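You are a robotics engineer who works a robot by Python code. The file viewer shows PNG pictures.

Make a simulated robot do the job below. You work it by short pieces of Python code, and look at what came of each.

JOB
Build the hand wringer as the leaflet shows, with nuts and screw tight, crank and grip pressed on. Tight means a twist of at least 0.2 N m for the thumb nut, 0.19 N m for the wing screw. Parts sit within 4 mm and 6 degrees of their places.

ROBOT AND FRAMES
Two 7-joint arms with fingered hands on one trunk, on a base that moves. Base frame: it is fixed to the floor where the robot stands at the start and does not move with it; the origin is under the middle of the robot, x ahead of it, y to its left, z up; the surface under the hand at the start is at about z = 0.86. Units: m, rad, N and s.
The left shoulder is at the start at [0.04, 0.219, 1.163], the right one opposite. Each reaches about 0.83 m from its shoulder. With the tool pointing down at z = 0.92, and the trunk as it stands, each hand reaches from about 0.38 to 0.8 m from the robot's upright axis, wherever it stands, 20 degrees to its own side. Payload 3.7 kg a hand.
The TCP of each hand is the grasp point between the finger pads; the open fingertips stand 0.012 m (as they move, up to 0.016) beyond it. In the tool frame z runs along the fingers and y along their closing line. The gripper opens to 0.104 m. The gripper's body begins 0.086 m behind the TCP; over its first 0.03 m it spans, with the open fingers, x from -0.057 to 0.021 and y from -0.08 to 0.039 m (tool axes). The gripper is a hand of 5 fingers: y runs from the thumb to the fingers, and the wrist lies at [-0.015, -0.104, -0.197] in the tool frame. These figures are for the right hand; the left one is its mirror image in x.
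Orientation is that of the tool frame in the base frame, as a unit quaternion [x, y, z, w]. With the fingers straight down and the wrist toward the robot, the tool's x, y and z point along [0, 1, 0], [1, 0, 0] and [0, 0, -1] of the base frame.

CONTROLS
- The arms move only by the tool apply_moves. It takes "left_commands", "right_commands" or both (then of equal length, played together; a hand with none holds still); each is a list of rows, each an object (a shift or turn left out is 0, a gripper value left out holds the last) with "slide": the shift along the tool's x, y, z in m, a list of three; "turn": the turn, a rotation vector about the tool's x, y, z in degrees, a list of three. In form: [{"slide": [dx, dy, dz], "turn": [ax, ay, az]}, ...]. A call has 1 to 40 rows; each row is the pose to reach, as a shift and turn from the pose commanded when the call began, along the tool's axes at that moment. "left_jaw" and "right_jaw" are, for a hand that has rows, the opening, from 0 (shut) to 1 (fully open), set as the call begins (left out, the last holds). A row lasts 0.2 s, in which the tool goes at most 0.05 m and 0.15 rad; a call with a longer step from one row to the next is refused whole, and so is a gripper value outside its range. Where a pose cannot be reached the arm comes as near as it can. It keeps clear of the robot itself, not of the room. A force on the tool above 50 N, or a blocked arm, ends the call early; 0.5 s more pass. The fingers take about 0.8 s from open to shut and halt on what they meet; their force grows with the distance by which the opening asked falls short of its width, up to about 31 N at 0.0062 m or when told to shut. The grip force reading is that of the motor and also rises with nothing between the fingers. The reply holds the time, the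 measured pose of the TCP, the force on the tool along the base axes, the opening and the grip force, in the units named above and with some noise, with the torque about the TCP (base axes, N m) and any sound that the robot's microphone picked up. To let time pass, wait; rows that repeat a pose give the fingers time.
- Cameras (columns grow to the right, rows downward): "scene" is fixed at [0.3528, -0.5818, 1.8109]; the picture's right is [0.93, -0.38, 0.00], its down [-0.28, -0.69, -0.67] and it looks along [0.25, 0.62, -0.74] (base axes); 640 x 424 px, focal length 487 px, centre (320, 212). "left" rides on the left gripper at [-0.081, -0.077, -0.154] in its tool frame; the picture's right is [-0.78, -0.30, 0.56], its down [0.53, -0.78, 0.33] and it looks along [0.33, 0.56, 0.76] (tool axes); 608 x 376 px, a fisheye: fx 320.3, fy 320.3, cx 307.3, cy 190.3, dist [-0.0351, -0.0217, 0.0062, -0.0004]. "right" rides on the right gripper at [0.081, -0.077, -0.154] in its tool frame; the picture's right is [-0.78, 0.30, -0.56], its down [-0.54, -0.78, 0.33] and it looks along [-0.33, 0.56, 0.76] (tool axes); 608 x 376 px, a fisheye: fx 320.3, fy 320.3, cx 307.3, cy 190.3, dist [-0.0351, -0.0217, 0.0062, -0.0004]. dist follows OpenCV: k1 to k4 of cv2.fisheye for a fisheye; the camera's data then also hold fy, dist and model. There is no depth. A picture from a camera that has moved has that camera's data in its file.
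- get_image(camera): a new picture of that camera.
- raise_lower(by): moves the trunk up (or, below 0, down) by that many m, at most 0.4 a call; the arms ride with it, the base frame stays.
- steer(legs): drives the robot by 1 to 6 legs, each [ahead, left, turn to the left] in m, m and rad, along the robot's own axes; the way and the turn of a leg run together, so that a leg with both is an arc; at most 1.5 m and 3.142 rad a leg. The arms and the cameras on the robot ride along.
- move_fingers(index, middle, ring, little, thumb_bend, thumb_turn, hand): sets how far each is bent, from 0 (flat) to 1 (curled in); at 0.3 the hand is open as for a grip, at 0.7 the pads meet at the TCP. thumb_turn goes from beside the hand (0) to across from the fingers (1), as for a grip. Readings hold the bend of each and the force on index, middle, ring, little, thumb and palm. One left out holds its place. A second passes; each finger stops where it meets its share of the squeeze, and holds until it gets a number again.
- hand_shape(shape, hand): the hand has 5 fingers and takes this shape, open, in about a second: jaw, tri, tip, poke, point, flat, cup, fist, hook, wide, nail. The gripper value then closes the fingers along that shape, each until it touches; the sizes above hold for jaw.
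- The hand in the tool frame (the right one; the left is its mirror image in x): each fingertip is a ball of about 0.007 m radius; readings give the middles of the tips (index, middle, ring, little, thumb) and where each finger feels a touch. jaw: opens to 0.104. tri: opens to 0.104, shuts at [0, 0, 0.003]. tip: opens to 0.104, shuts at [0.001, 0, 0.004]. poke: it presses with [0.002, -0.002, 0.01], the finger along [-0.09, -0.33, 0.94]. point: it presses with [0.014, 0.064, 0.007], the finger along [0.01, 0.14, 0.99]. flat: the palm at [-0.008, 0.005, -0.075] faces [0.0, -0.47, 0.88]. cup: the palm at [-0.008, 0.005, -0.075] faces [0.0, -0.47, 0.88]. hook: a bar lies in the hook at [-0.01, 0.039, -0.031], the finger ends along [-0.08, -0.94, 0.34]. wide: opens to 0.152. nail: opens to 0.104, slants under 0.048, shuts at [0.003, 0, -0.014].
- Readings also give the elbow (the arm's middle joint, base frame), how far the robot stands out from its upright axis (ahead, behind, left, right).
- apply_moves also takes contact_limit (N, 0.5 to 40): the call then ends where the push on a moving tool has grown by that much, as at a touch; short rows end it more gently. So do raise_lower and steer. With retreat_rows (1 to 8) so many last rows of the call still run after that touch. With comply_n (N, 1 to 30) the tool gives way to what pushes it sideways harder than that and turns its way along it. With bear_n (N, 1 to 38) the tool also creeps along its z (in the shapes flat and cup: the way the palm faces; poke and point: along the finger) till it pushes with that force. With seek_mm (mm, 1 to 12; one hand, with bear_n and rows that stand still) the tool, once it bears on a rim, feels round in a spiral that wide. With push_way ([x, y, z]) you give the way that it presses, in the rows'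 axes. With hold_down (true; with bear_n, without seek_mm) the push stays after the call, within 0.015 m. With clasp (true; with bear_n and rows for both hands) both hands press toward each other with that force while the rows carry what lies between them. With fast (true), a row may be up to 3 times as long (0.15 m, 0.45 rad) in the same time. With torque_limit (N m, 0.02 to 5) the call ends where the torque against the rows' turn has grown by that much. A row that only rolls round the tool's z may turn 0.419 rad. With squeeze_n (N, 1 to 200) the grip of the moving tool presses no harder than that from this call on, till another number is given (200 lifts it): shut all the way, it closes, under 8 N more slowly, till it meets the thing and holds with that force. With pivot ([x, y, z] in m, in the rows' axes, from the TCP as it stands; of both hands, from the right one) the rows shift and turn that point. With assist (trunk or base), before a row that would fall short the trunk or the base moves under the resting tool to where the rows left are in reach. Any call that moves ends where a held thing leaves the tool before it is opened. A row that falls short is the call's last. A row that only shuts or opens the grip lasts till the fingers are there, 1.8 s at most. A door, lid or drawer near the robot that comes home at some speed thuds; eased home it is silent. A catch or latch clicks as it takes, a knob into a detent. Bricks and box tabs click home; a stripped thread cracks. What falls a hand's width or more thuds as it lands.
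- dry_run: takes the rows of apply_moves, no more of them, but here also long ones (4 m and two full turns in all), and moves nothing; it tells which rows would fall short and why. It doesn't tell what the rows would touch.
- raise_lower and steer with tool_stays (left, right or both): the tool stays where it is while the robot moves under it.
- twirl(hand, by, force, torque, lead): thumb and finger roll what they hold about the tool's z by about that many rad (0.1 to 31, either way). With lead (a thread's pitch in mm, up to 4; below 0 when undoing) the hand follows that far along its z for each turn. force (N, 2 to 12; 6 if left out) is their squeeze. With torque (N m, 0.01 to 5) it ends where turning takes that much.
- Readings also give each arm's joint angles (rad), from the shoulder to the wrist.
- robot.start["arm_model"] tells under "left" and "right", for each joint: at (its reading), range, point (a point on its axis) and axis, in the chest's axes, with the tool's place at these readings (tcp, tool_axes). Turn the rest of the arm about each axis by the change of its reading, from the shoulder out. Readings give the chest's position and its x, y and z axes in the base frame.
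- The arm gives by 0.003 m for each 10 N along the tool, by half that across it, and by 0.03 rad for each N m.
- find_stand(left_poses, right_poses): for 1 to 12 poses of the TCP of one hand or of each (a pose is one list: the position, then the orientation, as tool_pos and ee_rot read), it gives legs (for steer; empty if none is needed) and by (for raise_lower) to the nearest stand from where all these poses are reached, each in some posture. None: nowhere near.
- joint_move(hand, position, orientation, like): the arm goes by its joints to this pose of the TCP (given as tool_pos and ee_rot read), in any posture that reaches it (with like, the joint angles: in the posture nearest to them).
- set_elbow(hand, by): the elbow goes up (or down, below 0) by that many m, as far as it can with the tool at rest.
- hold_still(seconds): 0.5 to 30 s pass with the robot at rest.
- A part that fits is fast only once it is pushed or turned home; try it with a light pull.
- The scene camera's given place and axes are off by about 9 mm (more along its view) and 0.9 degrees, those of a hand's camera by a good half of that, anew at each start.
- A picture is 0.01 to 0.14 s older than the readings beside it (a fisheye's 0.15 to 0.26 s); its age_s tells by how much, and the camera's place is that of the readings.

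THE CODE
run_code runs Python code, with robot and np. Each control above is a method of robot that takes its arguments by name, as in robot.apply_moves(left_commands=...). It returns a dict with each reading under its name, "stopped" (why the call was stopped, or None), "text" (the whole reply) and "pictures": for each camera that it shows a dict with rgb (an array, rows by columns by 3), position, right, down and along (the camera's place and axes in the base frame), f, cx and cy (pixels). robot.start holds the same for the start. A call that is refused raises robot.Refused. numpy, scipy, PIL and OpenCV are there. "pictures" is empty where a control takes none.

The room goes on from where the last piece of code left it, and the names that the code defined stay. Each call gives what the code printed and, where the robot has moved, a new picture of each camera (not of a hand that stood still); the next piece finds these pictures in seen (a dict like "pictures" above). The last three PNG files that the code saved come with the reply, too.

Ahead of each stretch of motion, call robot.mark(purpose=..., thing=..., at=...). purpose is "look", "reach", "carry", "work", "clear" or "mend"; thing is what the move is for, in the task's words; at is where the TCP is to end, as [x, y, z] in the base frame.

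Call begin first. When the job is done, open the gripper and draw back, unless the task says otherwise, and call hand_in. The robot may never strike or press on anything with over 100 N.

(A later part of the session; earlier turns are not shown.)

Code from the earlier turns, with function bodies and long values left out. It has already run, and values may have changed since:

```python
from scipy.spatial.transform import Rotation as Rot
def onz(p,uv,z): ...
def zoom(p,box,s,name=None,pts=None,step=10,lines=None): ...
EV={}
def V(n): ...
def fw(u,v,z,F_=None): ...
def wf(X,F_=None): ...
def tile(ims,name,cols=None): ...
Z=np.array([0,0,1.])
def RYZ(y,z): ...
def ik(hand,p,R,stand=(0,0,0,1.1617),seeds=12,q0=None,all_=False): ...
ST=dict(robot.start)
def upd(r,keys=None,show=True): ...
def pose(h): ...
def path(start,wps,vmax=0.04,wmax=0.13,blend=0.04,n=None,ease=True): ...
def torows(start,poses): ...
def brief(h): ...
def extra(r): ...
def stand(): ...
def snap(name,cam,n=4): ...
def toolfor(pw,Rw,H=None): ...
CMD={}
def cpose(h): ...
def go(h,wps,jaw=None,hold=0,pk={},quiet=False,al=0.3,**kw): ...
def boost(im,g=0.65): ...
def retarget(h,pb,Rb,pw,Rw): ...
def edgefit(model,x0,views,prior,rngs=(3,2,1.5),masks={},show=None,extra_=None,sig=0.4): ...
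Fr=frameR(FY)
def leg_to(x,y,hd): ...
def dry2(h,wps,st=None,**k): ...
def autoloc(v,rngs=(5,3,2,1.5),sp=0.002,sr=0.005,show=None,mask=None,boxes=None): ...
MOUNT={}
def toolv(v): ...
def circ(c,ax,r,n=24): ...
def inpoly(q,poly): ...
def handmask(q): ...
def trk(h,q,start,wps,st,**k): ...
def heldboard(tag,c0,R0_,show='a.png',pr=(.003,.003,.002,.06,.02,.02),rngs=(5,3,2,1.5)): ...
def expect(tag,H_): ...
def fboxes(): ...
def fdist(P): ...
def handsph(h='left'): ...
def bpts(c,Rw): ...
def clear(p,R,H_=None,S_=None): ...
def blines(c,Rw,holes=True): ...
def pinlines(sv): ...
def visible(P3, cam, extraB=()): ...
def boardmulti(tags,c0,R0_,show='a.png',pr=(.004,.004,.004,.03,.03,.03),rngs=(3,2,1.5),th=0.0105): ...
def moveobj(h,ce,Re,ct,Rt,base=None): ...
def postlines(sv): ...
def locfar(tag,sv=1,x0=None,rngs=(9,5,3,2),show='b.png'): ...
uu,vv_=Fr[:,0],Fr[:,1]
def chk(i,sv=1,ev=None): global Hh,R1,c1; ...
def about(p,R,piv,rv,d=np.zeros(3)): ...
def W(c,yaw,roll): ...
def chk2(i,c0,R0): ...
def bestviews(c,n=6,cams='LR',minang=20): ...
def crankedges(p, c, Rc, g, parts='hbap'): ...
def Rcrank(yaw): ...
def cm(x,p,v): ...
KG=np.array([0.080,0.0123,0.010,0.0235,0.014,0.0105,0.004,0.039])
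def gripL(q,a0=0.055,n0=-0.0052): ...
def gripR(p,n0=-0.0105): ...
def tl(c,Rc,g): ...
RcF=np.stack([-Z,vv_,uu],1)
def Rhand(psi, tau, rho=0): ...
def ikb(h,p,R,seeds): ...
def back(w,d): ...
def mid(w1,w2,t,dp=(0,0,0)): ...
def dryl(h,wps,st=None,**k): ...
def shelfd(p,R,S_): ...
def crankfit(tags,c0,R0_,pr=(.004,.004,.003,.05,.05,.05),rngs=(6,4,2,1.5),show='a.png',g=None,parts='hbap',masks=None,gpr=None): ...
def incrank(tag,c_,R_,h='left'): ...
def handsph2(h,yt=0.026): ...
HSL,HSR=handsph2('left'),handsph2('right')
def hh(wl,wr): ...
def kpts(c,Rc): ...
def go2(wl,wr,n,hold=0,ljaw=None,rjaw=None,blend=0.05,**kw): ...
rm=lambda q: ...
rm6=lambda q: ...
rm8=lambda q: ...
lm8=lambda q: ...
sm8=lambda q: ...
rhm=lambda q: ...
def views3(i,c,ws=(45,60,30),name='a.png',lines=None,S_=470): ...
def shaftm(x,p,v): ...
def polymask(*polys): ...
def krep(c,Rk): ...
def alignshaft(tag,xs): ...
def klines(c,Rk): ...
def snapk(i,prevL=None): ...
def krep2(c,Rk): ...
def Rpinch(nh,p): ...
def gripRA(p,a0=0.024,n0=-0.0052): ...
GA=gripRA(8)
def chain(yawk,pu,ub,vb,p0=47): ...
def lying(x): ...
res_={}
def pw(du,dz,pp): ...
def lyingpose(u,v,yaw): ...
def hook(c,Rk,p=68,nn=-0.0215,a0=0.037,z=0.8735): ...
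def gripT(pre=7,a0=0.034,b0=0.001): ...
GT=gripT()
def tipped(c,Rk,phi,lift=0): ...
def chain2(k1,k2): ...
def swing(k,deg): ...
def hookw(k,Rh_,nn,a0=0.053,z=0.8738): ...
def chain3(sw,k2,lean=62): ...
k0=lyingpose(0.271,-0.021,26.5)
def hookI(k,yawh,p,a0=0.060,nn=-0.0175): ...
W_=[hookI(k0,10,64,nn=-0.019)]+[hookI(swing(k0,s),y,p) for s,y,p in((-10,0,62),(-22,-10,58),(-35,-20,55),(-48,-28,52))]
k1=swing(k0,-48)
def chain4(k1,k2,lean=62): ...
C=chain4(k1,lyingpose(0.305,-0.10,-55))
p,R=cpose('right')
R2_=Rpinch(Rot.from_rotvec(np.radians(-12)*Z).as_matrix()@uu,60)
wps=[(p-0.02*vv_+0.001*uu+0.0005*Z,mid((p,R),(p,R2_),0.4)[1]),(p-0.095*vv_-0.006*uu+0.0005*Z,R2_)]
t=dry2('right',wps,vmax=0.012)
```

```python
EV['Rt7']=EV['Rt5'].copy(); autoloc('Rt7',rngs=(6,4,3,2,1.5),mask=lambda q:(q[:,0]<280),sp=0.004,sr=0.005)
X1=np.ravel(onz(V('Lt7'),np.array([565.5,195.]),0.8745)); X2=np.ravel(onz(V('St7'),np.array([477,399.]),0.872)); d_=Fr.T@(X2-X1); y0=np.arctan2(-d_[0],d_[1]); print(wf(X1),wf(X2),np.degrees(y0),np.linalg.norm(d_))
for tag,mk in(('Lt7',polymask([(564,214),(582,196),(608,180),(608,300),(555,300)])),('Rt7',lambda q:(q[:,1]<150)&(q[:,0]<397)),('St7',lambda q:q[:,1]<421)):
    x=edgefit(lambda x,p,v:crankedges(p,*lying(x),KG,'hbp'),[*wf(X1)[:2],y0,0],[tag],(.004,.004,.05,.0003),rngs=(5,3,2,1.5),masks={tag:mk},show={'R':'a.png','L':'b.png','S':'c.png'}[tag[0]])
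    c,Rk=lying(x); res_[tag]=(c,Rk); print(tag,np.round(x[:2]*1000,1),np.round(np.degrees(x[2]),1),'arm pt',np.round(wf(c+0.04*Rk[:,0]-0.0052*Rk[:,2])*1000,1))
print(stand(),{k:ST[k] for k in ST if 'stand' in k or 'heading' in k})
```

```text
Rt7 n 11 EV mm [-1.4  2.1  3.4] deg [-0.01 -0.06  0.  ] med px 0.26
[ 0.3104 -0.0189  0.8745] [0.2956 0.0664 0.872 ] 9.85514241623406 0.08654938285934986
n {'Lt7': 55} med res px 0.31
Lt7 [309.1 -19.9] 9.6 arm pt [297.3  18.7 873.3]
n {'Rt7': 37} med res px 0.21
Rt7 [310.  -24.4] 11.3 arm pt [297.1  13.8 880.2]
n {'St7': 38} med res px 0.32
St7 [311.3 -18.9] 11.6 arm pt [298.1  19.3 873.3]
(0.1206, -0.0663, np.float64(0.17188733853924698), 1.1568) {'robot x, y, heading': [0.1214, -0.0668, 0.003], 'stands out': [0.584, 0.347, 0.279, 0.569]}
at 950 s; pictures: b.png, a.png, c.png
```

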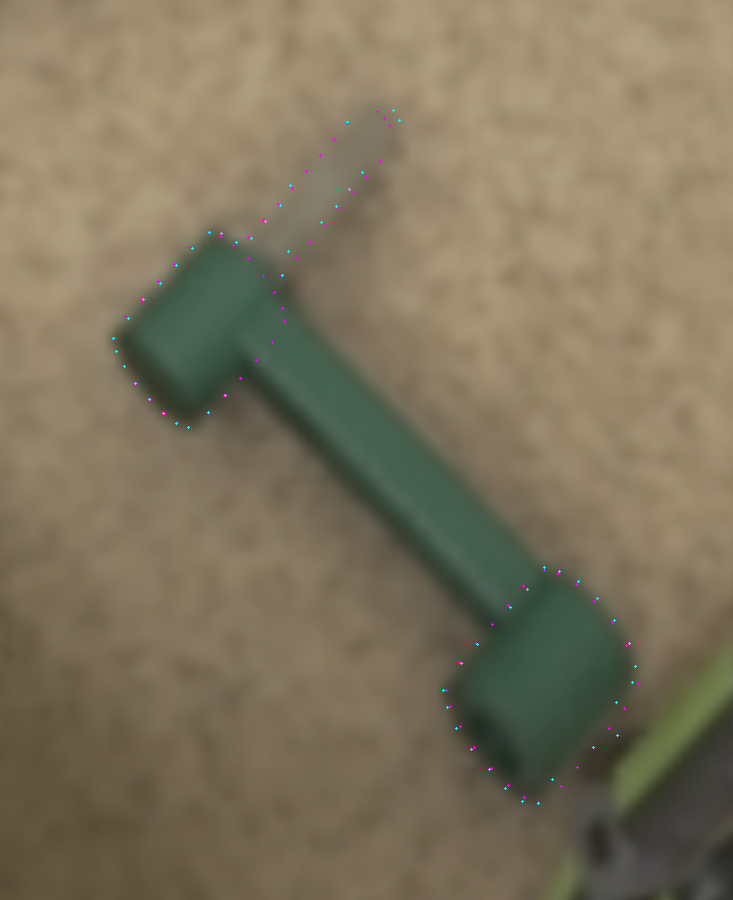

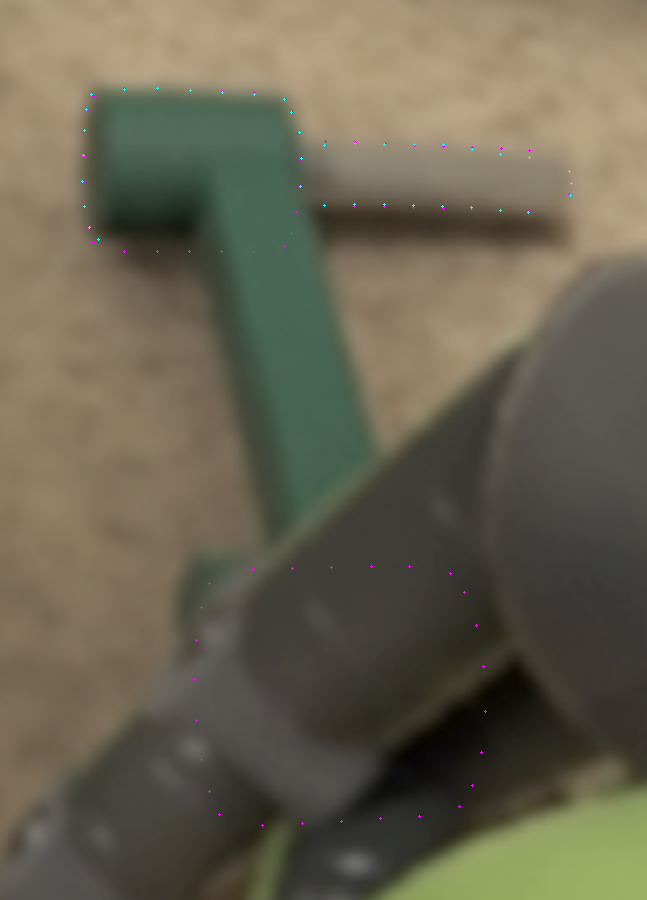

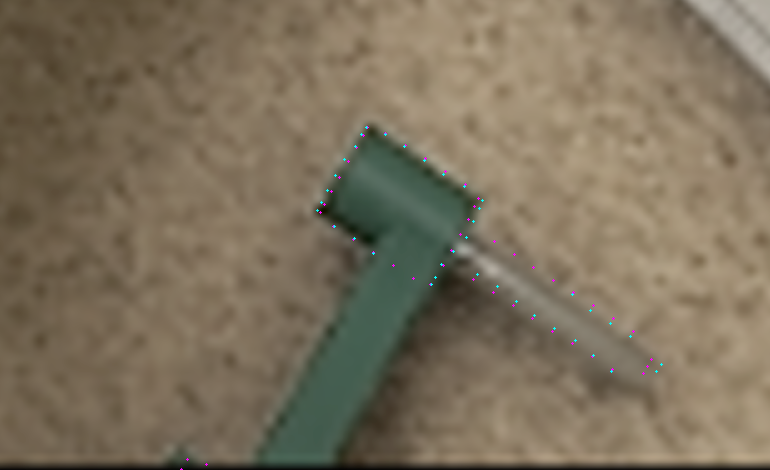

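```python
k1=lyingpose(0.310,-0.0195,10.5); GT=gripT(7,a0=0.038,b0=0.001)
k2=lyingpose(0.305,-0.085,-35)
C=chain4(k1,k2,lean=55)
print({k:(clear(*w,S_=HSR).split('(')[1][:18],round(((w[0]+HSR[:,:3]@w[1].T)[:,2]-HSR[:,3]).min()*1000-862)) for k,w in C.items()})
gripfin=(fw(0.225,0,0.903),RYZ(vv_,-uu*np.cos(np.radians(30))-Z*np.sin(np.radians(30)))); grippre=(gripfin[0]+0.05*uu,gripfin[1])
pR=pose('right'); up=(pR[0]+0.04*Z,pR[1]); qR=np.array(ST['right_joint angles']); qL=np.array(ST['left_joint angles'])
for st in((0.145,-0.164,20,1.157),(0.145,-0.164,12,1.157),(0.16,-0.21,10,1.157),(0.1214,-0.0668,22,1.157)):
    q=ik('right',*up,st,q0=qR); print(st,'start',q[0],q[1],np.round(q[2],2)); q=q[2]; s=up; o=[]
    for k,w in list(C.items())+[('gp',grippre),('gf',gripfin)]:
        q,emax,worst,els=trk('right',q,s,[w],st,vmax=0.06,wmax=0.25); s=w; o.append('%s %.1f/%.2f q4 %.1f'%(k,emax,worst[0],q[3]))
    print('  ',' | '.join(o)); o=ik('left',*pose('left'),st,q0=qL); print('   left',o[0],o[1],np.round(o[2],2))
```

```text
{'d': ("73.5, 'shaft', 7),", 38), 'g': ("83.2, 'shaft', 8),", 3), 'e': ("52.5, 'shaft', 4),", 16), 't60': ("43.6, 'postR', 34)", -1), 'f': ("24.9, 'postR', 34)", -1), 'i': ("62.1, 'shaft', 2),", 69), 'rg': ("71.3, 'shaft', 3),", 9), 'j': ("56.9, 'shaft', 0),", 88), 'pre': ("44.6, 'shaft', 0),", 49), 'fin': ("14.1, 'shaft', 0),", 49)}
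(0.145, -0.164, 20, 1.157) start 0.0 0.16 [-0.04  2.01 -0.61  2.09 -0.39  0.01  2.85]
   d 0.0/0.07 q4 0.8 | g 0.0/0.11 q4 0.7 | e 0.0/0.18 q4 1.3 | t60 0.0/0.12 q4 1.5 | f 0.0/0.11 q4 1.4 | i 0.0/0.19 q4 1.8 | rg 0.0/0.71 q4 1.8 | j 0.0/0.52 q4 1.5 | pre 0.0/0.32 q4 1.4 | fin 0.0/0.33 q4 1.6 | gp 0.0/0.30 q4 1.4 | gf 0.0/0.24 q4 1.6
   left 0.0 0.15 [ 2.01 -0.25 -1.55  1.17  1.36 -1.54  1.41]
(0.145, -0.164, 12, 1.157) start 4.12 0.0 [ 2.14  1.44 -2.57  1.83 -0.78  0.34  3.  ]
   d 2.3/0.00 q4 0.4 | g 0.0/0.23 q4 0.3 | e 0.0/0.23 q4 1.1 | t60 0.0/0.00 q4 1.3 | f 0.0/0.02 q4 1.3 | i 0.0/0.04 q4 1.7 | rg 0.0/0.18 q4 1.7 | j 0.0/0.23 q4 1.4 | pre 0.0/0.37 q4 1.3 | fin 0.0/0.51 q4 1.5 | gp 0.0/0.35 q4 1.3 | gf 0.0/0.36 q4 1.4
   left 0.0 0.32 [ 2.   -0.09 -1.58  1.32  1.36 -1.59  1.51]
(0.16, -0.21, 10, 1.157) start 4.67 0.0 [ 2.07  1.29 -2.57  1.91 -0.68  0.17  3.  ]
   d 3.0/0.00 q4 0.7 | g 0.0/0.40 q4 0.6 | e 0.0/0.32 q4 1.2 | t60 0.0/0.05 q4 1.3 | f 0.0/0.07 q4 1.3 | i 0.0/0.09 q4 1.8 | rg 0.0/0.21 q4 1.8 | j 0.0/0.27 q4 1.6 | pre 0.0/0.49 q4 1.4 | fin 0.0/0.67 q4 1.6 | gp 0.0/0.47 q4 1.4 | gf 0.0/0.49 q4 1.5
   left 0.0 0.4 [ 2.01  0.11 -1.59  1.54  1.36 -1.61  1.56]
(0.1214, -0.0668, 22, 1.157) start 0.0 0.0 [ 0.98  1.88 -1.42  1.81 -0.82  0.46  3.  ]
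   d 0.9/0.00 q4 0.1 | g 1.2/0.07 q4 0.1 | e 4.4/0.00 q4 0.0 | t60 7.4/0.00 q4 0.0 | f 7.3/0.00 q4 0.0 | i 9.8/0.00 q4 0.0 | rg 9.6/0.00 q4 0.0 | j 8.6/0.00 q4 0.1 | pre 5.3/0.00 q4 0.0 | fin 6.9/0.00 q4 0.0 | gp 6.0/0.00 q4 0.0 | gf 6.1/0.00 q4 0.0
   left 4.46 0.0 [ 2.03 -0.4  -1.57  1.06  1.37 -1.35  1.46]
at 950 s; pictures: none, as the robot has not moved
```

```python
stN=(0.16,-0.21,14.0); stO=stand()
def ride(w,sa,sb):
    D=Rot.from_euler('z',sb[2]-sa[2],degrees=True).as_matrix(); return np.r_[sb[:2],0]+D@(w[0]-np.r_[sa[:2],0]),D@w[1]
g=tl(*k1,GT); dpose=(g[0]+0.055*Z,g[1]); dOld=ride(dpose,stN,(0.1214,-0.0668,0.17)); print(np.round(dOld[0],3))
pR=cpose('right'); pL=pose('left'); CMD['left']=pL
wr=[(pR[0]+0.03*Z-0.01*vv_,mid(pR,dOld,0.12)[1]),mid(pR,dOld,0.6,tuple(0.025*Z-0.025*vv_)),dOld]; wl=[(pL[0]+0.016*Z,pL[1])]
n=17; PL=path(pL,wl,n=n); PR=path(pR,wr,n=n,blend=0.03)
print(max(Rot.from_matrix(PR[i+1][1]@PR[i][1].T).magnitude() for i in range(n-1)),min(float(clear(*w,S_=HSR).split('(')[1].split(',')[0]) for w in PR),min(((w[0]+HSR[:,:3]@w[1].T)[:,2]-HSR[:,3]).min() for w in PR[2:]))
t=robot.dry_run(left_commands=torows(pL,PL),right_commands=torows(pR,PR))['text'].split('\n')[0]; print(t); print(leg_to(*stN))
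```

```text
[ 0.642 -0.371  0.933]
0.11105445196794293 55.6 0.8979237348007973
every row is in reach
[0.02069049216520879, -0.1472249457455505, 0.24134609527920614]
at 950 s; pictures: scene
```

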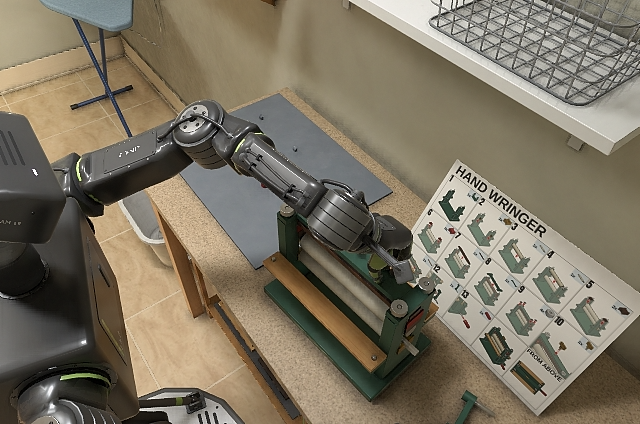

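```python
stN=(0.155,-0.183,16.0); dOld=ride(dpose,stN,(0.1214,-0.0668,0.17)); print(np.round(dOld[0],3))
wr=[(pR[0]+0.03*Z-0.01*vv_,mid(pR,dOld,0.12)[1]),mid(pR,dOld,0.6,tuple(0.025*Z-0.025*vv_)),dOld]
PR=path(pR,wr,n=n,blend=0.03); t=robot.dry_run(left_commands=torows(pL,PL),right_commands=torows(pR,PR))['text'].split('\n')[0]; print(t)
if t.startswith('every'):
    robot.mark(purpose='mend',thing='crank',at=[float(a) for a in g[0]])
    r=go2(wl,wr,n=n,blend=0.03)
    r=upd(robot.steer(legs=[leg_to(*stN)],tool_stays='left')); CMD.clear(); extra(r)
    r=upd(robot.hand_shape(shape='tri',hand='right'))
    brief('left'); brief('right'); print(ST['robot x, y, heading'],ST['right_elbow'],np.round(wf(pose('right')[0])*1000),np.round(wf(pose('left')[0])*1000))
    snap('Lt8','left'); snap('Rt8','right'); snap('St8','scene',6); EV['St8']=EV['Sf1'].copy()
```

```text
[ 0.629 -0.417  0.933]
every row is in reach
  >> left joints allow a turn about the tool's z of: [2.094, -0.349] | right joints allow a turn about the tool's z of: [1.396, -0.524]
left t 953.4 p [0.651, -0.1789, 1.1343] F [-0.3, 0.2, -0.1] M [0.0, 0.0, 0.02] w 0.0129 ff [0.0, 0.0, 0.0, 0.1, 0.1, 0.0] q [2.023, -0.199, -1.606, 1.025, 1.367, -1.662, 1.501]
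  err mm [-0.1  0.1 -0.3]
right t 953.4 p [0.6305, -0.418, 0.9319] F [-0.5, -0.3, 1.0] M [0.01, 0.0, 0.03] w 0.0041 ff [0.0, 0.1, 0.1, 0.0, 0.0, 0.0] q [1.644, 0.817, -1.932, 0.792, -0.592, 1.656, 1.253]
  err mm [ 1.8 -1.4 -1. ]
left t 957.5 p [0.6519, -0.1831, 1.1359] F [0.8, -0.3, 0.1] M [-0.01, -0.03, -0.02] w 0.0129 ff [0.0, 0.1, 0.0, 0.1, 0.0, 0.0] q [2.028, -0.112, -1.529, 1.309, 1.365, -1.604, 1.459]
right t 957.5 p [0.7386, -0.3864, 0.9343] F [0.8, 0.0, -0.6] M [0.01, 0.0, -0.01] w 0.0958 ff [0.0, 0.0, 0.1, 0.0, 0.0, 0.0] q [1.644, 0.817, -1.932, 0.791, -0.592, 1.658, 1.255]
[0.1519, -0.1815, 0.267] [0.5287, -0.5286, 1.1655] [303.  15. 934.] [  83.   -0. 1136.]
at 958 s; pictures: scene, right, left
```

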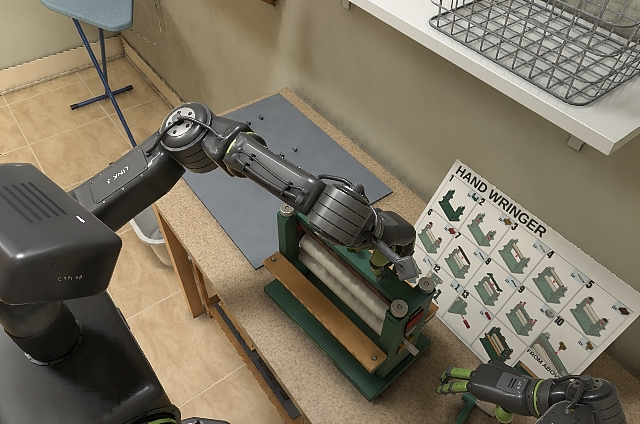

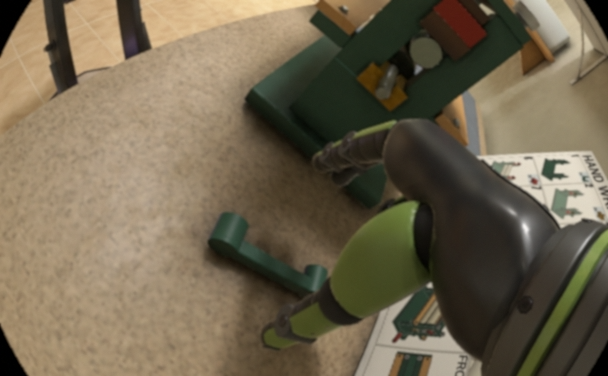

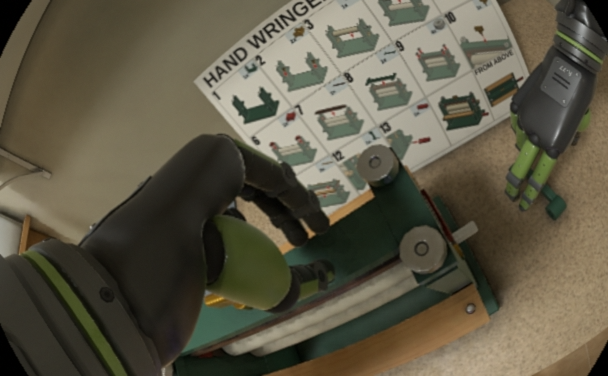

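```python
rmo=lambda q:~inpoly(q,[(310,150),(400,112),(440,115),(560,220),(608,215),(608,376),(470,376),(430,290),(370,320),(262,352),(260,325),(325,280),(345,235),(378,205),(335,188),(310,172)])
autoloc('Rt8',rngs=(9,6,4,3,2,1.5),mask=rmo,sp=0.004,sr=0.005,show='b.png')
autoloc('Lt8',rngs=(9,6,4,3,2,1.5),mask=handmask,sp=0.003,sr=0.004)
x=edgefit(lambda x,p,v:crankedges(p,*lying(x),KG,'hba'),[0.310,-0.0195,np.radians(10.5),0],['Rt8'],(.004,.004,.05,.0002),rngs=(6,4,3,2,1.5),masks={'Rt8':rmo},show='c.png'); print(np.round(x[:2]*1000,1),np.degrees(x[2]),x[3])
pm,Rm=pose('right'); TR=pm+np.array(ST['right_fingertips'])[[0,1,4]]@Rm.T
def ballc(t_,cam,r=0.007):
    d=t_-cam; return circ(t_,d/np.linalg.norm(d),r,16)
ims=[]
ev=EV.pop('Rt8'); vv=dict(V('Rt8')); EV['Rt8']=ev; vv['rgb']=boost(vv['rgb'],0.6); L=sum([ballc(t_,vv['position']) for t_ in TR],[])
ims.append(zoom(vv,(300,135,370,205),6,lines=L)); ims.append(zoom(vv,(245,300,315,370),6,lines=L))
vv=dict(V('Lt8')); vv['rgb']=boost(vv['rgb'],0.6); L=sum([ballc(t_,vv['position']) for t_ in TR],[]); ims.append(zoom(vv,(495,165,565,235),6,lines=L+klines(*k1)))
vv=dict(V('St8')); L=sum([ballc(t_,vv['position']) for t_ in TR],[]); ims.append(zoom(vv,(430,360,520,424),6,lines=L))
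tile(ims,'a.png',2); print(MOUNT['right'], E if 'E' in globals() else None)
```

```text
Rt8 n 51 EV mm [-4.4  5.7  0.8] deg [ 0.02  0.06 -0.12] med px 0.26
Lt8 n 37 EV mm [-1.6 -2.4 -1.4] deg [ 0.51  0.05 -0.01] med px 0.26
n {'Rt8': 45} med res px 0.18
[305.5 -18.5] 10.302775780595569 -5.349008654415307e-05
(array([ 0.0817, -0.0775, -0.1536]), array([[-0.7764, -0.5342, -0.3342],
       [ 0.2949, -0.7768,  0.5565],
       [-0.5569,  0.3335,  0.7607]])) None
at 958 s; pictures: b.png, c.png, a.png
```

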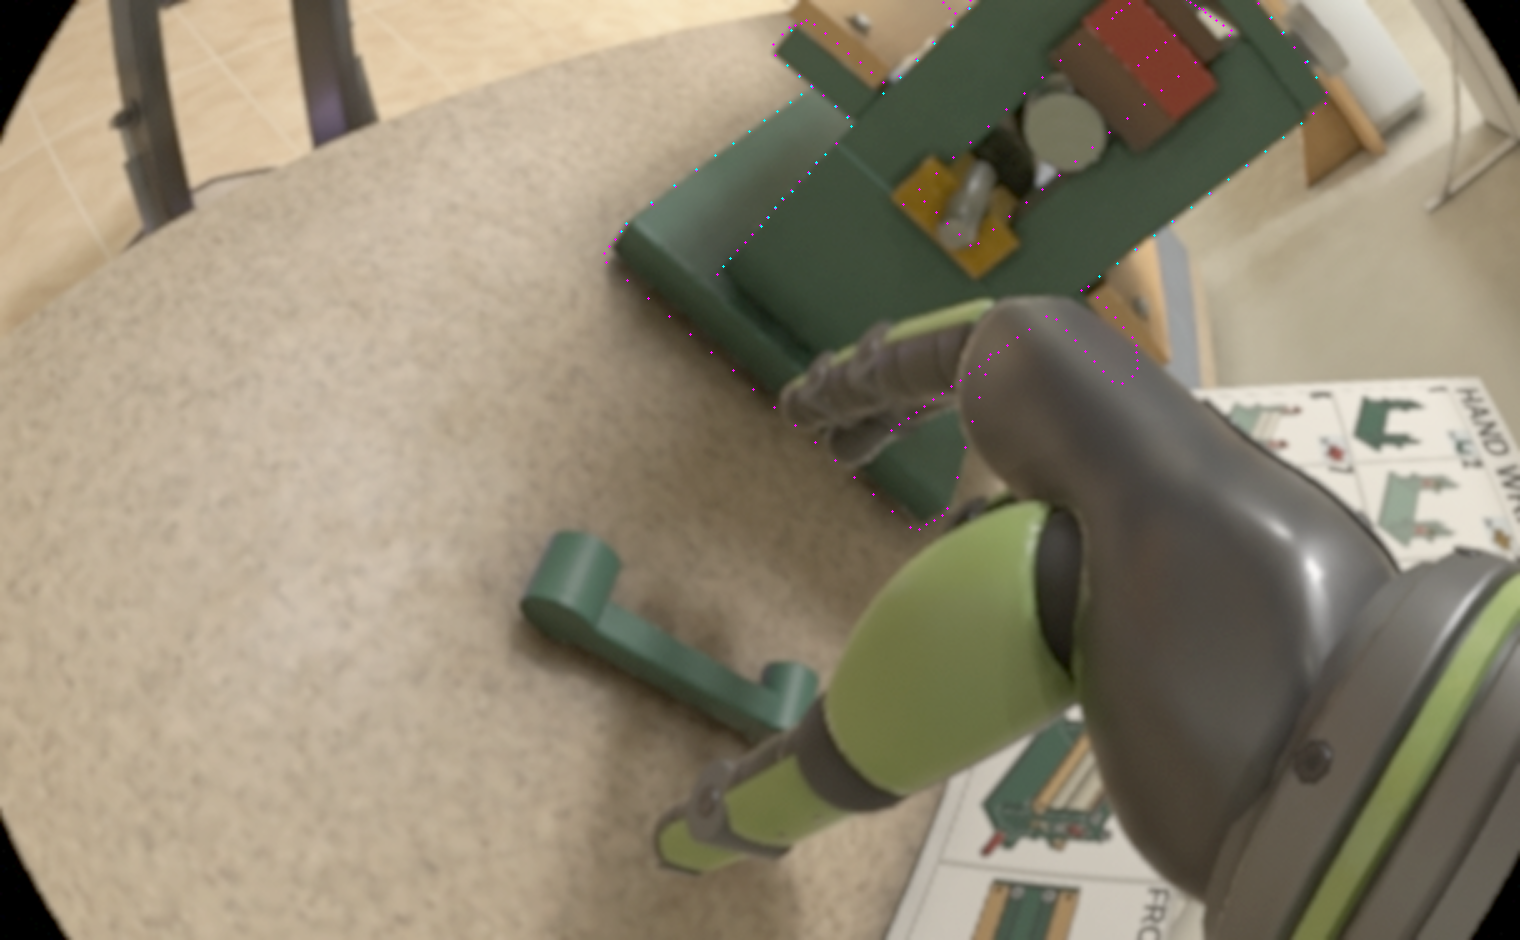

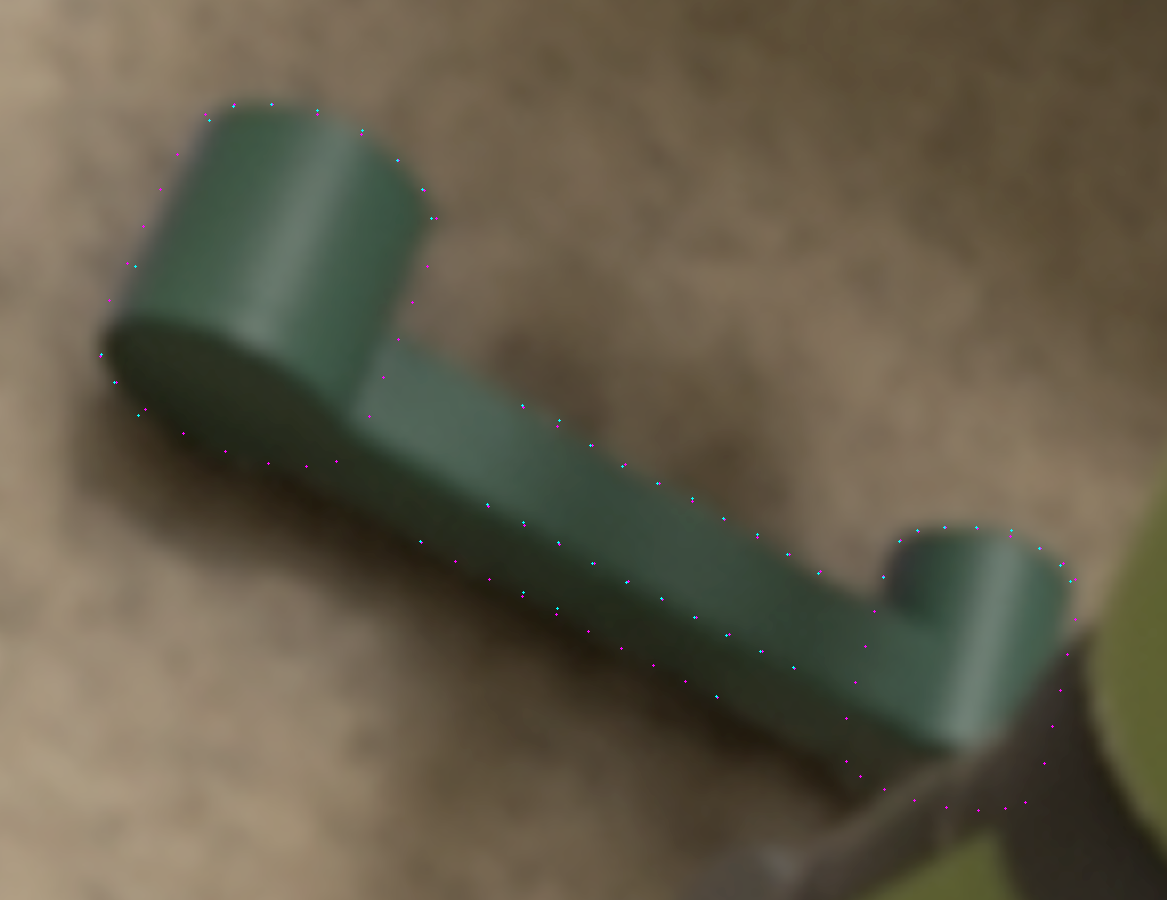

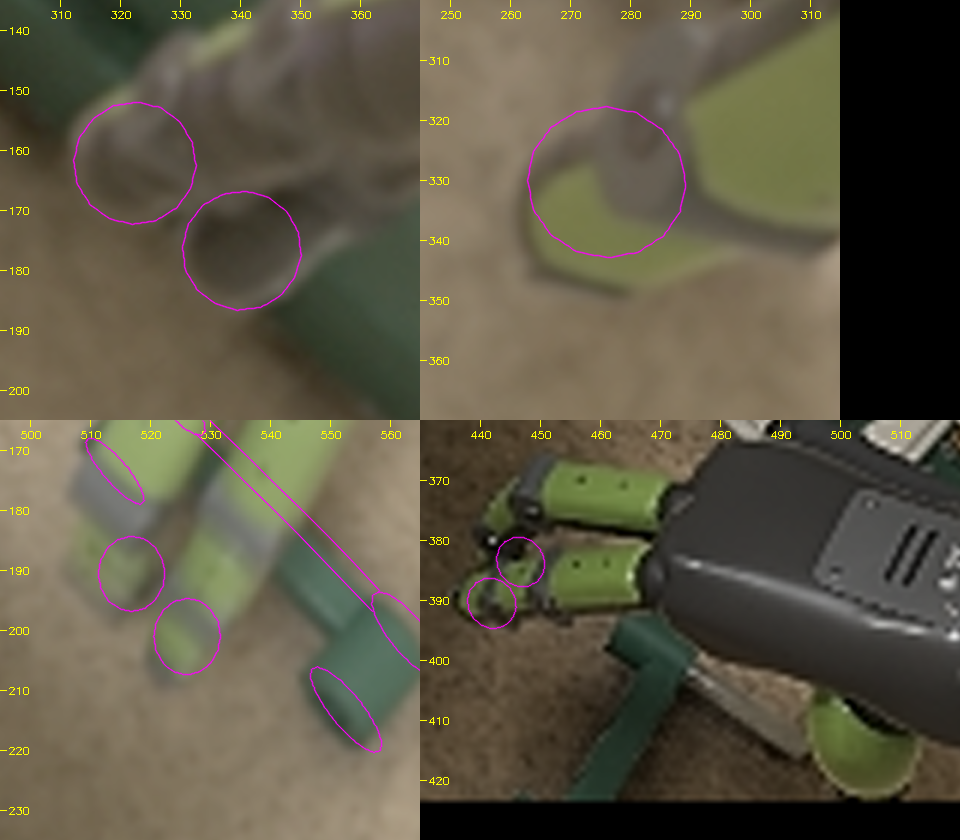

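```python
k1=lying(x); pv,Rv=toolv('Rt8'); GT=gripT(7,a0=0.040,b0=0.0012); g=tl(*k1,GT)
w=retarget('right',pv,Rv,g[0]+0.0008*g[1][:,1],g[1]); print(np.round((w[0]-pose('right')[0])@Fr*1000,1),dry2('right',[(w[0]+0.02*Z,w[1]),w]))
robot.mark(purpose='mend',thing='crank',at=[float(a) for a in w[0]])
r=go('right',[(w[0]+0.022*Z,w[1])],pk=dict(vmax=0.012),jaw=0.22,al=0,quiet=True)
r=go('right',[w],pk=dict(vmax=0.006),hold=2,al=0,contact_limit=2)
snap('Lt9','left'); snap('Rt9','right'); EV['Rt9']=EV['Rt8'].copy(); EV['Lt9']=EV['Lt8'].copy()
x=edgefit(lambda x,p,v:crankedges(p,*lying(x),KG,'ha'),x,['Rt9'],(.004,.004,.05,.0005),rngs=(6,4,3,2,1.5),masks={'Rt9':lambda q:(q[:,0]<290)&(q[:,1]<250)},show='a.png'); print(np.round(x[:2]*1000,1),np.degrees(x[2]),x[3])
k1=lying(x); HT=incrank('Rt9',*k1,'right'); print(ST['right_fingertips'])
```

```text
[ -4.4   5.5 -55.5] every row is in reach
  >> right joints allow a turn about the tool's z of: [1.396, -0.349]
  >> left_mean force: [-0.29, -0.19, 0.05] | right_mean force: [0.29, -0.1, -0.05] | right joints allow a turn about the tool's z of: [1.396, -0.349]
right t 963.8 p [0.7405, -0.3794, 0.876] F [0.2, -0.1, -0.4] M [-0.02, 0.01, 0.01] w 0.0249 ff [0.1, 0.0, 0.1, 0.0, 0.0, 0.0] q [1.52, 0.761, -1.918, 0.707, -0.59, 1.607, 1.164]
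  err mm [-1.8  1.1 -2.8] deg [ 0.16 -0.16  0.02]
n {'Rt9': 12} med res px 0.19
[304.5 -18.6] 10.958030203388054 -4.865073423060905e-05
tips in crank [[30.2, 2.8, -24.8], [49.0, 3.3, -25.5], [39.9, -0.6, 13.6]]
[[0.0096, 0.0187, 0.0041], [-0.0092, 0.0196, 0.0037], [-0.0251, -0.0074, -0.0548], [-0.0368, -0.0074, -0.0619], [-0.0004, -0.0198, 0.0028]]
at 964 s; pictures: scene, right, a.png
```

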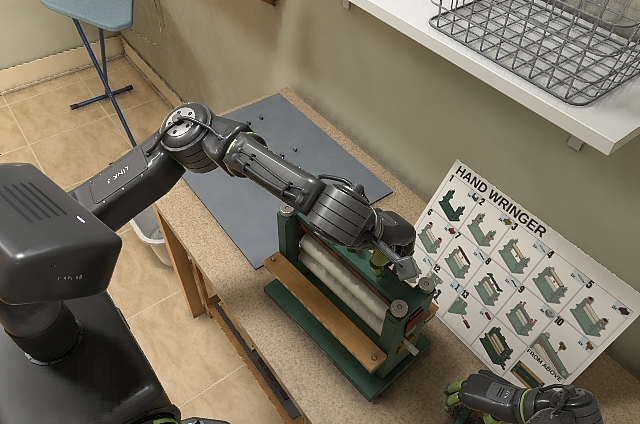

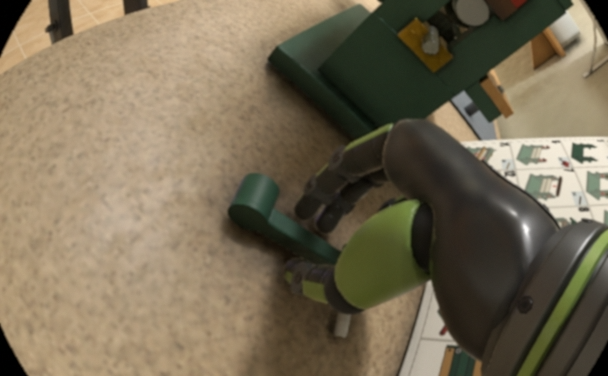

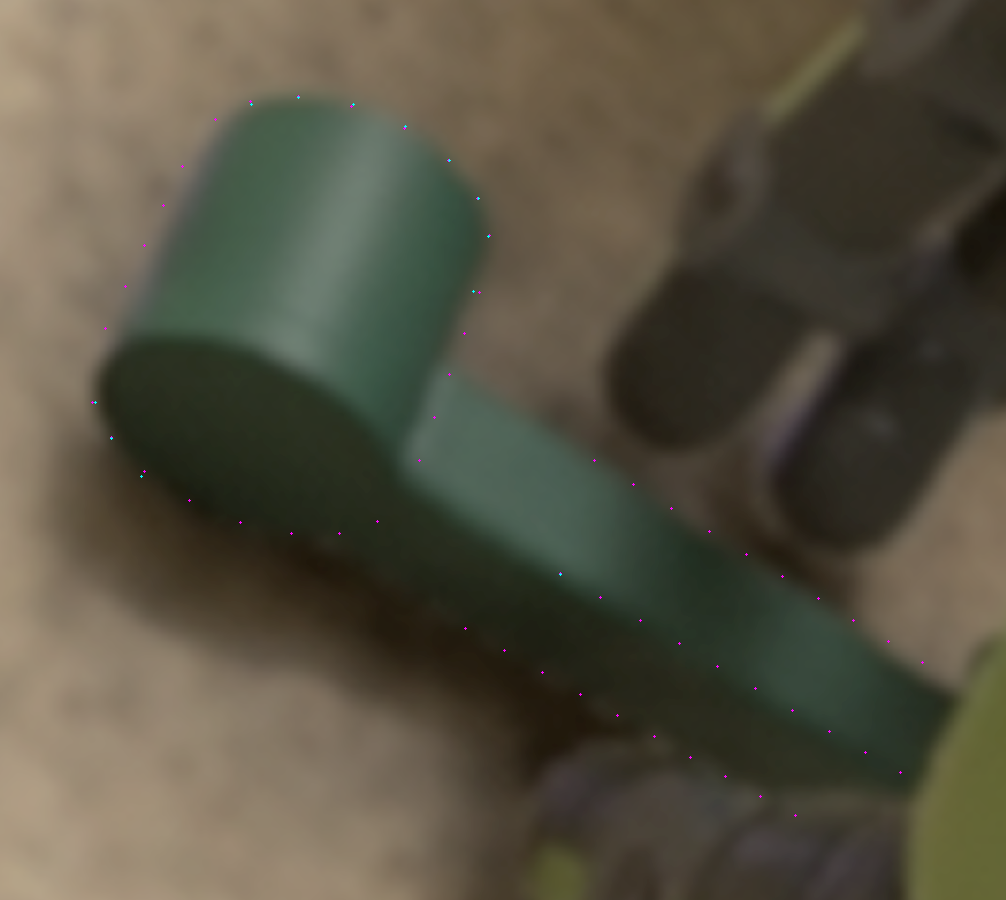

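```python
p,R=cpose('right')
r=go('right',[(p-0.0003*Z,R)],jaw=0.0,hold=8,al=0,squeeze_n=14); print(ST['right_fingertips'],ST['right_touch'])
ff=ST['right_finger forces']
if min(ff[0],ff[1])>3 and ff[4]>7:
    p,R=cpose('right'); r=go('right',[(p+0.015*Z-0.004*vv_,R)],pk=dict(vmax=0.008),hold=2,al=0); print(ST['right_fingertips'],ST['right_touch'])
snap('Lu0','left'); snap('Ru0','right'); EV['Ru0']=EV['Rt8'].copy(); EV['Lu0']=EV['Lt8'].copy()
mRu=lambda q:((q[:,0]<288)&(q[:,1]<255))|((q[:,1]>314)&(q[:,0]>325)&(q[:,0]<365))
c2,R2=crankfit(['Ru0'],*expect('Ru0',HT),pr=(.002,.002,.002,.08,.05,.05),rngs=(6,4,2,1.5),parts='hap',masks={'Ru0':mRu}); krep2(c2,R2); HT2=incrank('Ru0',c2,R2,'right')
```

```text
>> left_mean force: [0.23, 0.02, -0.16] | right_mean force: [-0.08, 0.2, 0.05] | right_touch: [[0.0092, 0.0063, 0.0033], [-0.0081, 0.0062, 0.0033], -, -, [-0.0005, -0.006, 0.0023]] | right joints allow a turn about the tool's z of: [1.396, -0.349]
right t 966.9 p [0.7416, -0.3812, 0.8755] F [0.2, 1.0, 0.5] M [0.0, 0.01, -0.05] w 0.0095 ff [5.6, 5.6, 0.0, 0.0, 11.3, 0.0] q [1.518, 0.759, -1.918, 0.705, -0.59, 1.607, 1.162]
  err mm [-0.7 -0.7 -3. ] deg [ 0.16 -0.16  0.02]
[[0.0081, 0.0114, 0.0036], [-0.0085, 0.0099, 0.0042], [-0.0248, -0.0053, -0.0645], [-0.0368, -0.0056, -0.0689], [-0.0001, -0.0119, 0.0027]] [[0.0092, 0.0063, 0.0033], [-0.0081, 0.0062, 0.0033], None, None, [-0.0005, -0.006, 0.0023]]
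  >> left_mean force: [0.58, 0.01, -0.11] | right_mean force: [-0.18, 0.2, -0.79] | right_touch: [[0.0087, 0.0074, 0.0032], [-0.008, 0.0063, 0.003], -, -, [-0.0003, -0.0064, 0.0032]] | right joints allow a turn about the tool's z of: [1.396, -0.524]
right t 968.2 p [0.7374, -0.3824, 0.892] F [0.1, -0.4, -1.1] M [0.03, 0.02, 0.04] w 0.0093 ff [5.6, 5.5, 0.0, 0.0, 11.1, 0.0] q [1.559, 0.798, -1.918, 0.777, -0.6, 1.6, 1.203]
  err mm [-1.2 -0.6 -1.5] deg [ 0.05 -0.19  0.03]
[[0.0081, 0.0114, 0.0036], [-0.0085, 0.0099, 0.0042], [-0.0248, -0.0053, -0.0645], [-0.0368, -0.0056, -0.0689], [-0.0001, -0.0119, 0.0027]] [[0.0087, 0.0074, 0.0032], [-0.008, 0.0063, 0.003], None, None, [-0.0003, -0.0064, 0.0032]]
n {'Ru0': 25} med res px 0.17
hub face [304.  -23.7 891.2] boss face [291.8  55.1 885.6] a [-0.153  0.986 -0.07 ] n [0.986 0.156 0.051]
tips in crank [[31.1, 3.2, -17.9], [47.8, 3.0, -17.0], [40.1, 0.5, 5.0]]
at 968 s; pictures: scene, right, a.png
```

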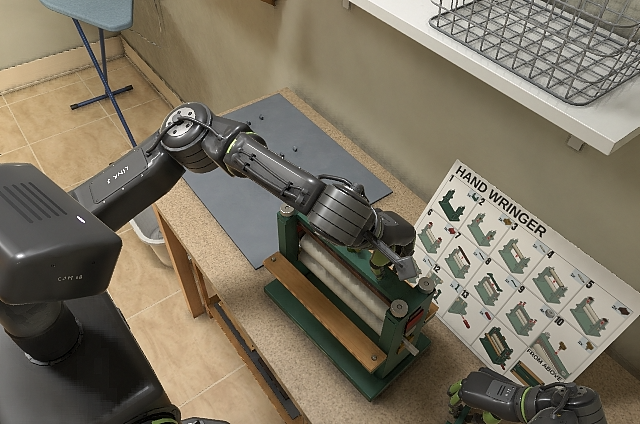

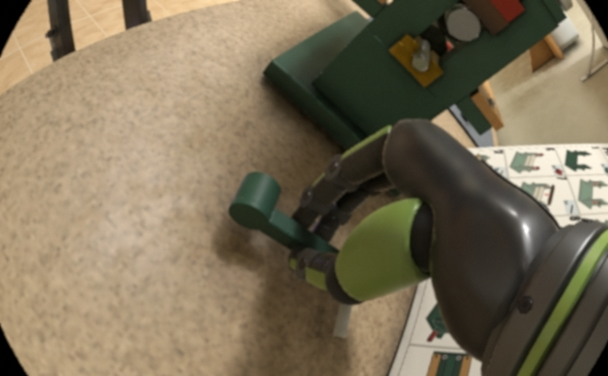

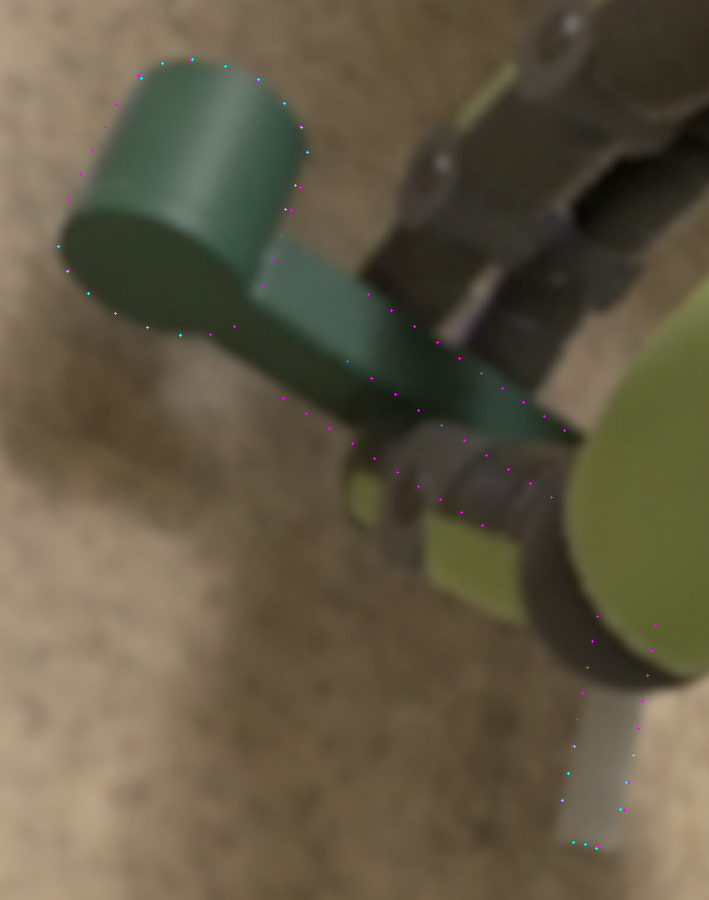

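```python
r=upd(robot.hold_still(seconds=0.5)) if False else None
brief('right'); brief('left')
snapk('u1','Lt8')
print(EV['Ru1']*1000, EV['Lu1']*1000)
c3,R3=expect('Ru1',HT2); print(wf(c3), np.round(Fr.T@R3,2) if Fr.shape==(3,3) else '')
views3('u1',c3+0.04*R3[:,0],ws=(70,150,50),lines=klines(c3,R3))
print(GT, GA)
```

```text
right t 968.2 p [0.7374, -0.3824, 0.892] F [0.1, -0.4, -1.1] M [0.03, 0.02, 0.04] w 0.0093 ff [5.6, 5.5, 0.0, 0.0, 11.1, 0.0] q [1.559, 0.798, -1.918, 0.777, -0.6, 1.6, 1.203]
left t 968.2 p [0.6519, -0.1832, 1.1359] F [0.2, -0.4, -0.5] M [-0.04, 0.02, 0.01] w 0.0129 ff [0.0, 0.0, 0.0, 0.1, 0.0, 0.1] q [2.028, -0.112, -1.529, 1.309, 1.365, -1.604, 1.459]
Ru1 n 47 EV mm [-3.8  5.1  1.6] deg [ 0.02 -0.06 -0.1 ] med px 0.15
Lu1 n 38 EV mm [-1.1 -0.4  0.9] deg [ 0.15  0.1  -0.01] med px 0.17
[-3.8008  5.1115  1.5675  0.2753 -1.0204 -1.7199] [-1.1423 -0.4348  0.8659  2.5311  1.7519 -0.2329]
[ 0.3048 -0.0231  0.892 ] [[-0.15 -0.06  0.99]
 [ 0.99  0.06  0.16]
 [-0.07  1.    0.05]]
(array([ 0.04  ,  0.0048, -0.0048]), array([[-1.    ,  0.    ,  0.    ],
       [ 0.    ,  0.1219, -0.9925],
       [-0.    , -0.9925, -0.1219]])) (array([ 0.0235,  0.    , -0.0016]), array([[-0.9903,  0.    ,  0.1392],
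       [ 0.    ,  1.    ,  0.    ],
       [-0.1392,  0.    , -0.9903]]))
at 968 s; pictures: a.png
```

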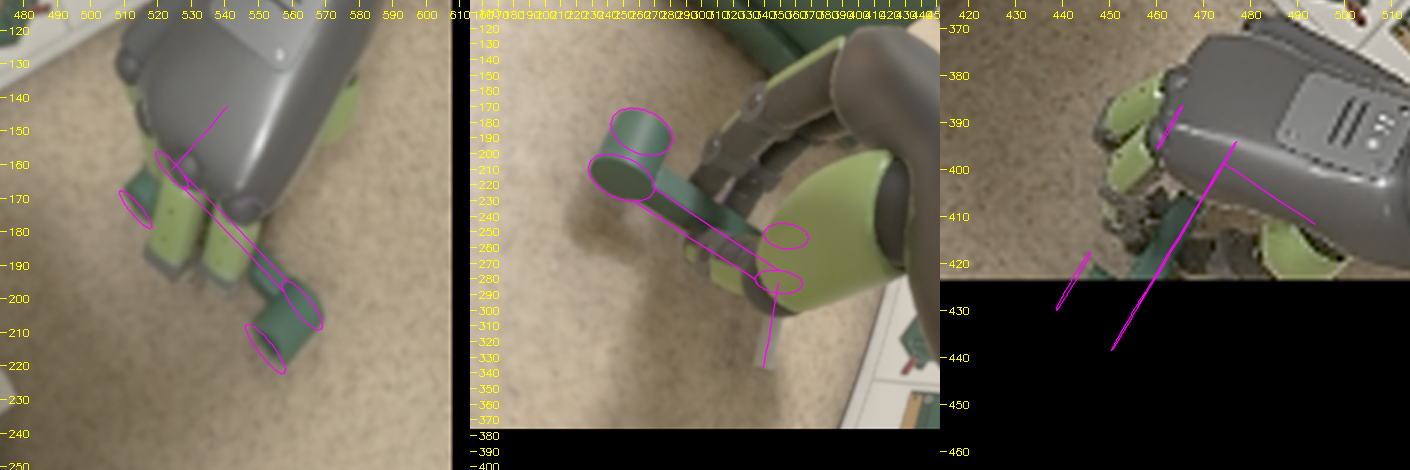

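```python
print(HSR.shape)
def Rk_th(th): # arm tilted down by th from +v
    t=np.radians(th); a_=np.cos(t)*vv_-np.sin(t)*Z; n_=uu.copy(); return np.stack([a_,np.cross(n_,a_),n_],1)
for th in(-10,0,10,20,30,40):
    for u in(0.205,0.193,0.186):
        p,R=toolfor(fw(u,-0.0015,0.9812),Rk_th(th),HT2)
        w=p+R@np.array([-0.015,-0.104,-0.197])
        print(th,u,np.round(wf(p),3),'wrist',np.round(wf(w),3),clear(p,R,S_=HSR))
print(np.round(HSR*1000).astype(int).tolist())
```

```text
(42, 4)
-10 0.205 [0.199 0.036 0.993] wrist [0.334 0.016 1.169] hand [(2.5, 'postR', 7), (13.3, 'wood', 3)]
-10 0.193 [0.187 0.036 0.993] wrist [0.322 0.016 1.169] hand [(-9.0, 'postR', 2), (1.8, 'wood', 3)]
-10 0.186 [0.18  0.036 0.993] wrist [0.315 0.016 1.169] hand [(-9.0, 'postR', 2), (-3.9, 'wood', 3)]
0 0.205 [0.199 0.038 0.986] wrist [0.334 0.049 1.163] hand [(2.5, 'postR', 7), (10.1, 'bdF', 6)]
0 0.193 [0.187 0.038 0.986] wrist [0.322 0.049 1.163] hand [(-9.0, 'postR', 2), (2.1, 'brkR', 5)]
0 0.186 [0.18  0.038 0.986] wrist [0.315 0.049 1.163] hand [(-9.0, 'postR', 2), (-4.1, 'brkR', 0)]
10 0.205 [0.199 0.038 0.979] wrist [0.334 0.08  1.152] hand [(2.9, 'postR', 2), (6.3, 'bdF', 6)]
10 0.193 [0.187 0.038 0.979] wrist [0.322 0.08  1.152] hand [(-9.0, 'postR', 2), (-4.6, 'bdF', 6)]
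10 0.186 [0.18  0.038 0.979] wrist [0.315 0.08  1.152] hand [(-9.0, 'postR', 2), (-5.4, 'brkR', 5)]
20 0.205 [0.199 0.037 0.973] wrist [0.334 0.108 1.135] hand [(2.9, 'postR', 2), (6.0, 'bdF', 6)]
20 0.193 [0.187 0.037 0.973] wrist [0.322 0.108 1.135] hand [(-9.0, 'postR', 2), (-5.9, 'bdF', 6)]
20 0.186 [0.18  0.037 0.973] wrist [0.315 0.108 1.135] hand [(-9.0, 'postR', 2), (-7.5, 'bdF', 6)]
30 0.205 [0.199 0.035 0.966] wrist [0.334 0.133 1.114] hand [(2.9, 'postR', 2), (3.0, 'bdF', 7)]
30 0.193 [0.187 0.035 0.966] wrist [0.322 0.133 1.114] hand [(-9.0, 'postR', 2), (-5.6, 'brkR', 6)]
30 0.186 [0.18  0.035 0.966] wrist [0.315 0.133 1.114] hand [(-9.0, 'postR', 2), (-8.0, 'brkR', 6)]
40 0.205 [0.199 0.032 0.96 ] wrist [0.334 0.154 1.089] hand [(2.1, 'bdF', 7), (3.0, 'brkR', 7)]
40 0.193 [0.187 0.032 0.96 ] wrist [0.322 0.154 1.089] hand [(-9.0, 'bdF', 7), (-7.7, 'postR', 2)]
40 0.186 [0.18  0.032 0.96 ] wrist [0.315 0.154 1.089] hand [(-9.0, 'bdF', 7), (-8.0, 'brkR', 1)]
[[9, 26, 4, 7], [9, 35, -12, 8], [9, 42, -35, 9], [9, 36, -60, 11], [9, 28, -90, 12], [-9, 26, 4, 7], [-9, 35, -12, 8], [-9, 42, -35, 9], [-9, 36, -60, 11], [-9, 28, -90, 12], [-27, 30, -60, 11], [-45, 25, -70, 11], [-30, 28, -90, 12], [-46, 25, -90, 12], [0, -27, 3, 7], [0, -36, -15, 9], [0, -40, -35, 11], [0, -34, -55, 18], [0, -32, -75, 20], [-3, -30, -95, 22], [-47, -53, -139, 5], [-43, -41, -150, 5], [-31, -32, -157, 5], [-15, -29, -160, 5], [1, -32, -157, 5], [13, -41, -150, 5], [17, -53, -139, 5], [13, -65, -128, 5], [1, -74, -121, 5], [-15, -77, -118, 5], [-31, -74, -121, 5], [-43, -65, -128, 5], [-15, -104, -197, 44], [-15, -78, -168, 38], [81, -77, -154, 17], [50, -77, -160, 15], [-25, -5, -60, 7], [-25, 4, -47, 8], [-26, 20, -40, 9], [-37, -7, -65, 7], [-40, 4, -54, 8], [-45, 18, -50, 9]]
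at 968 s; pictures: none, as the robot has not moved
```

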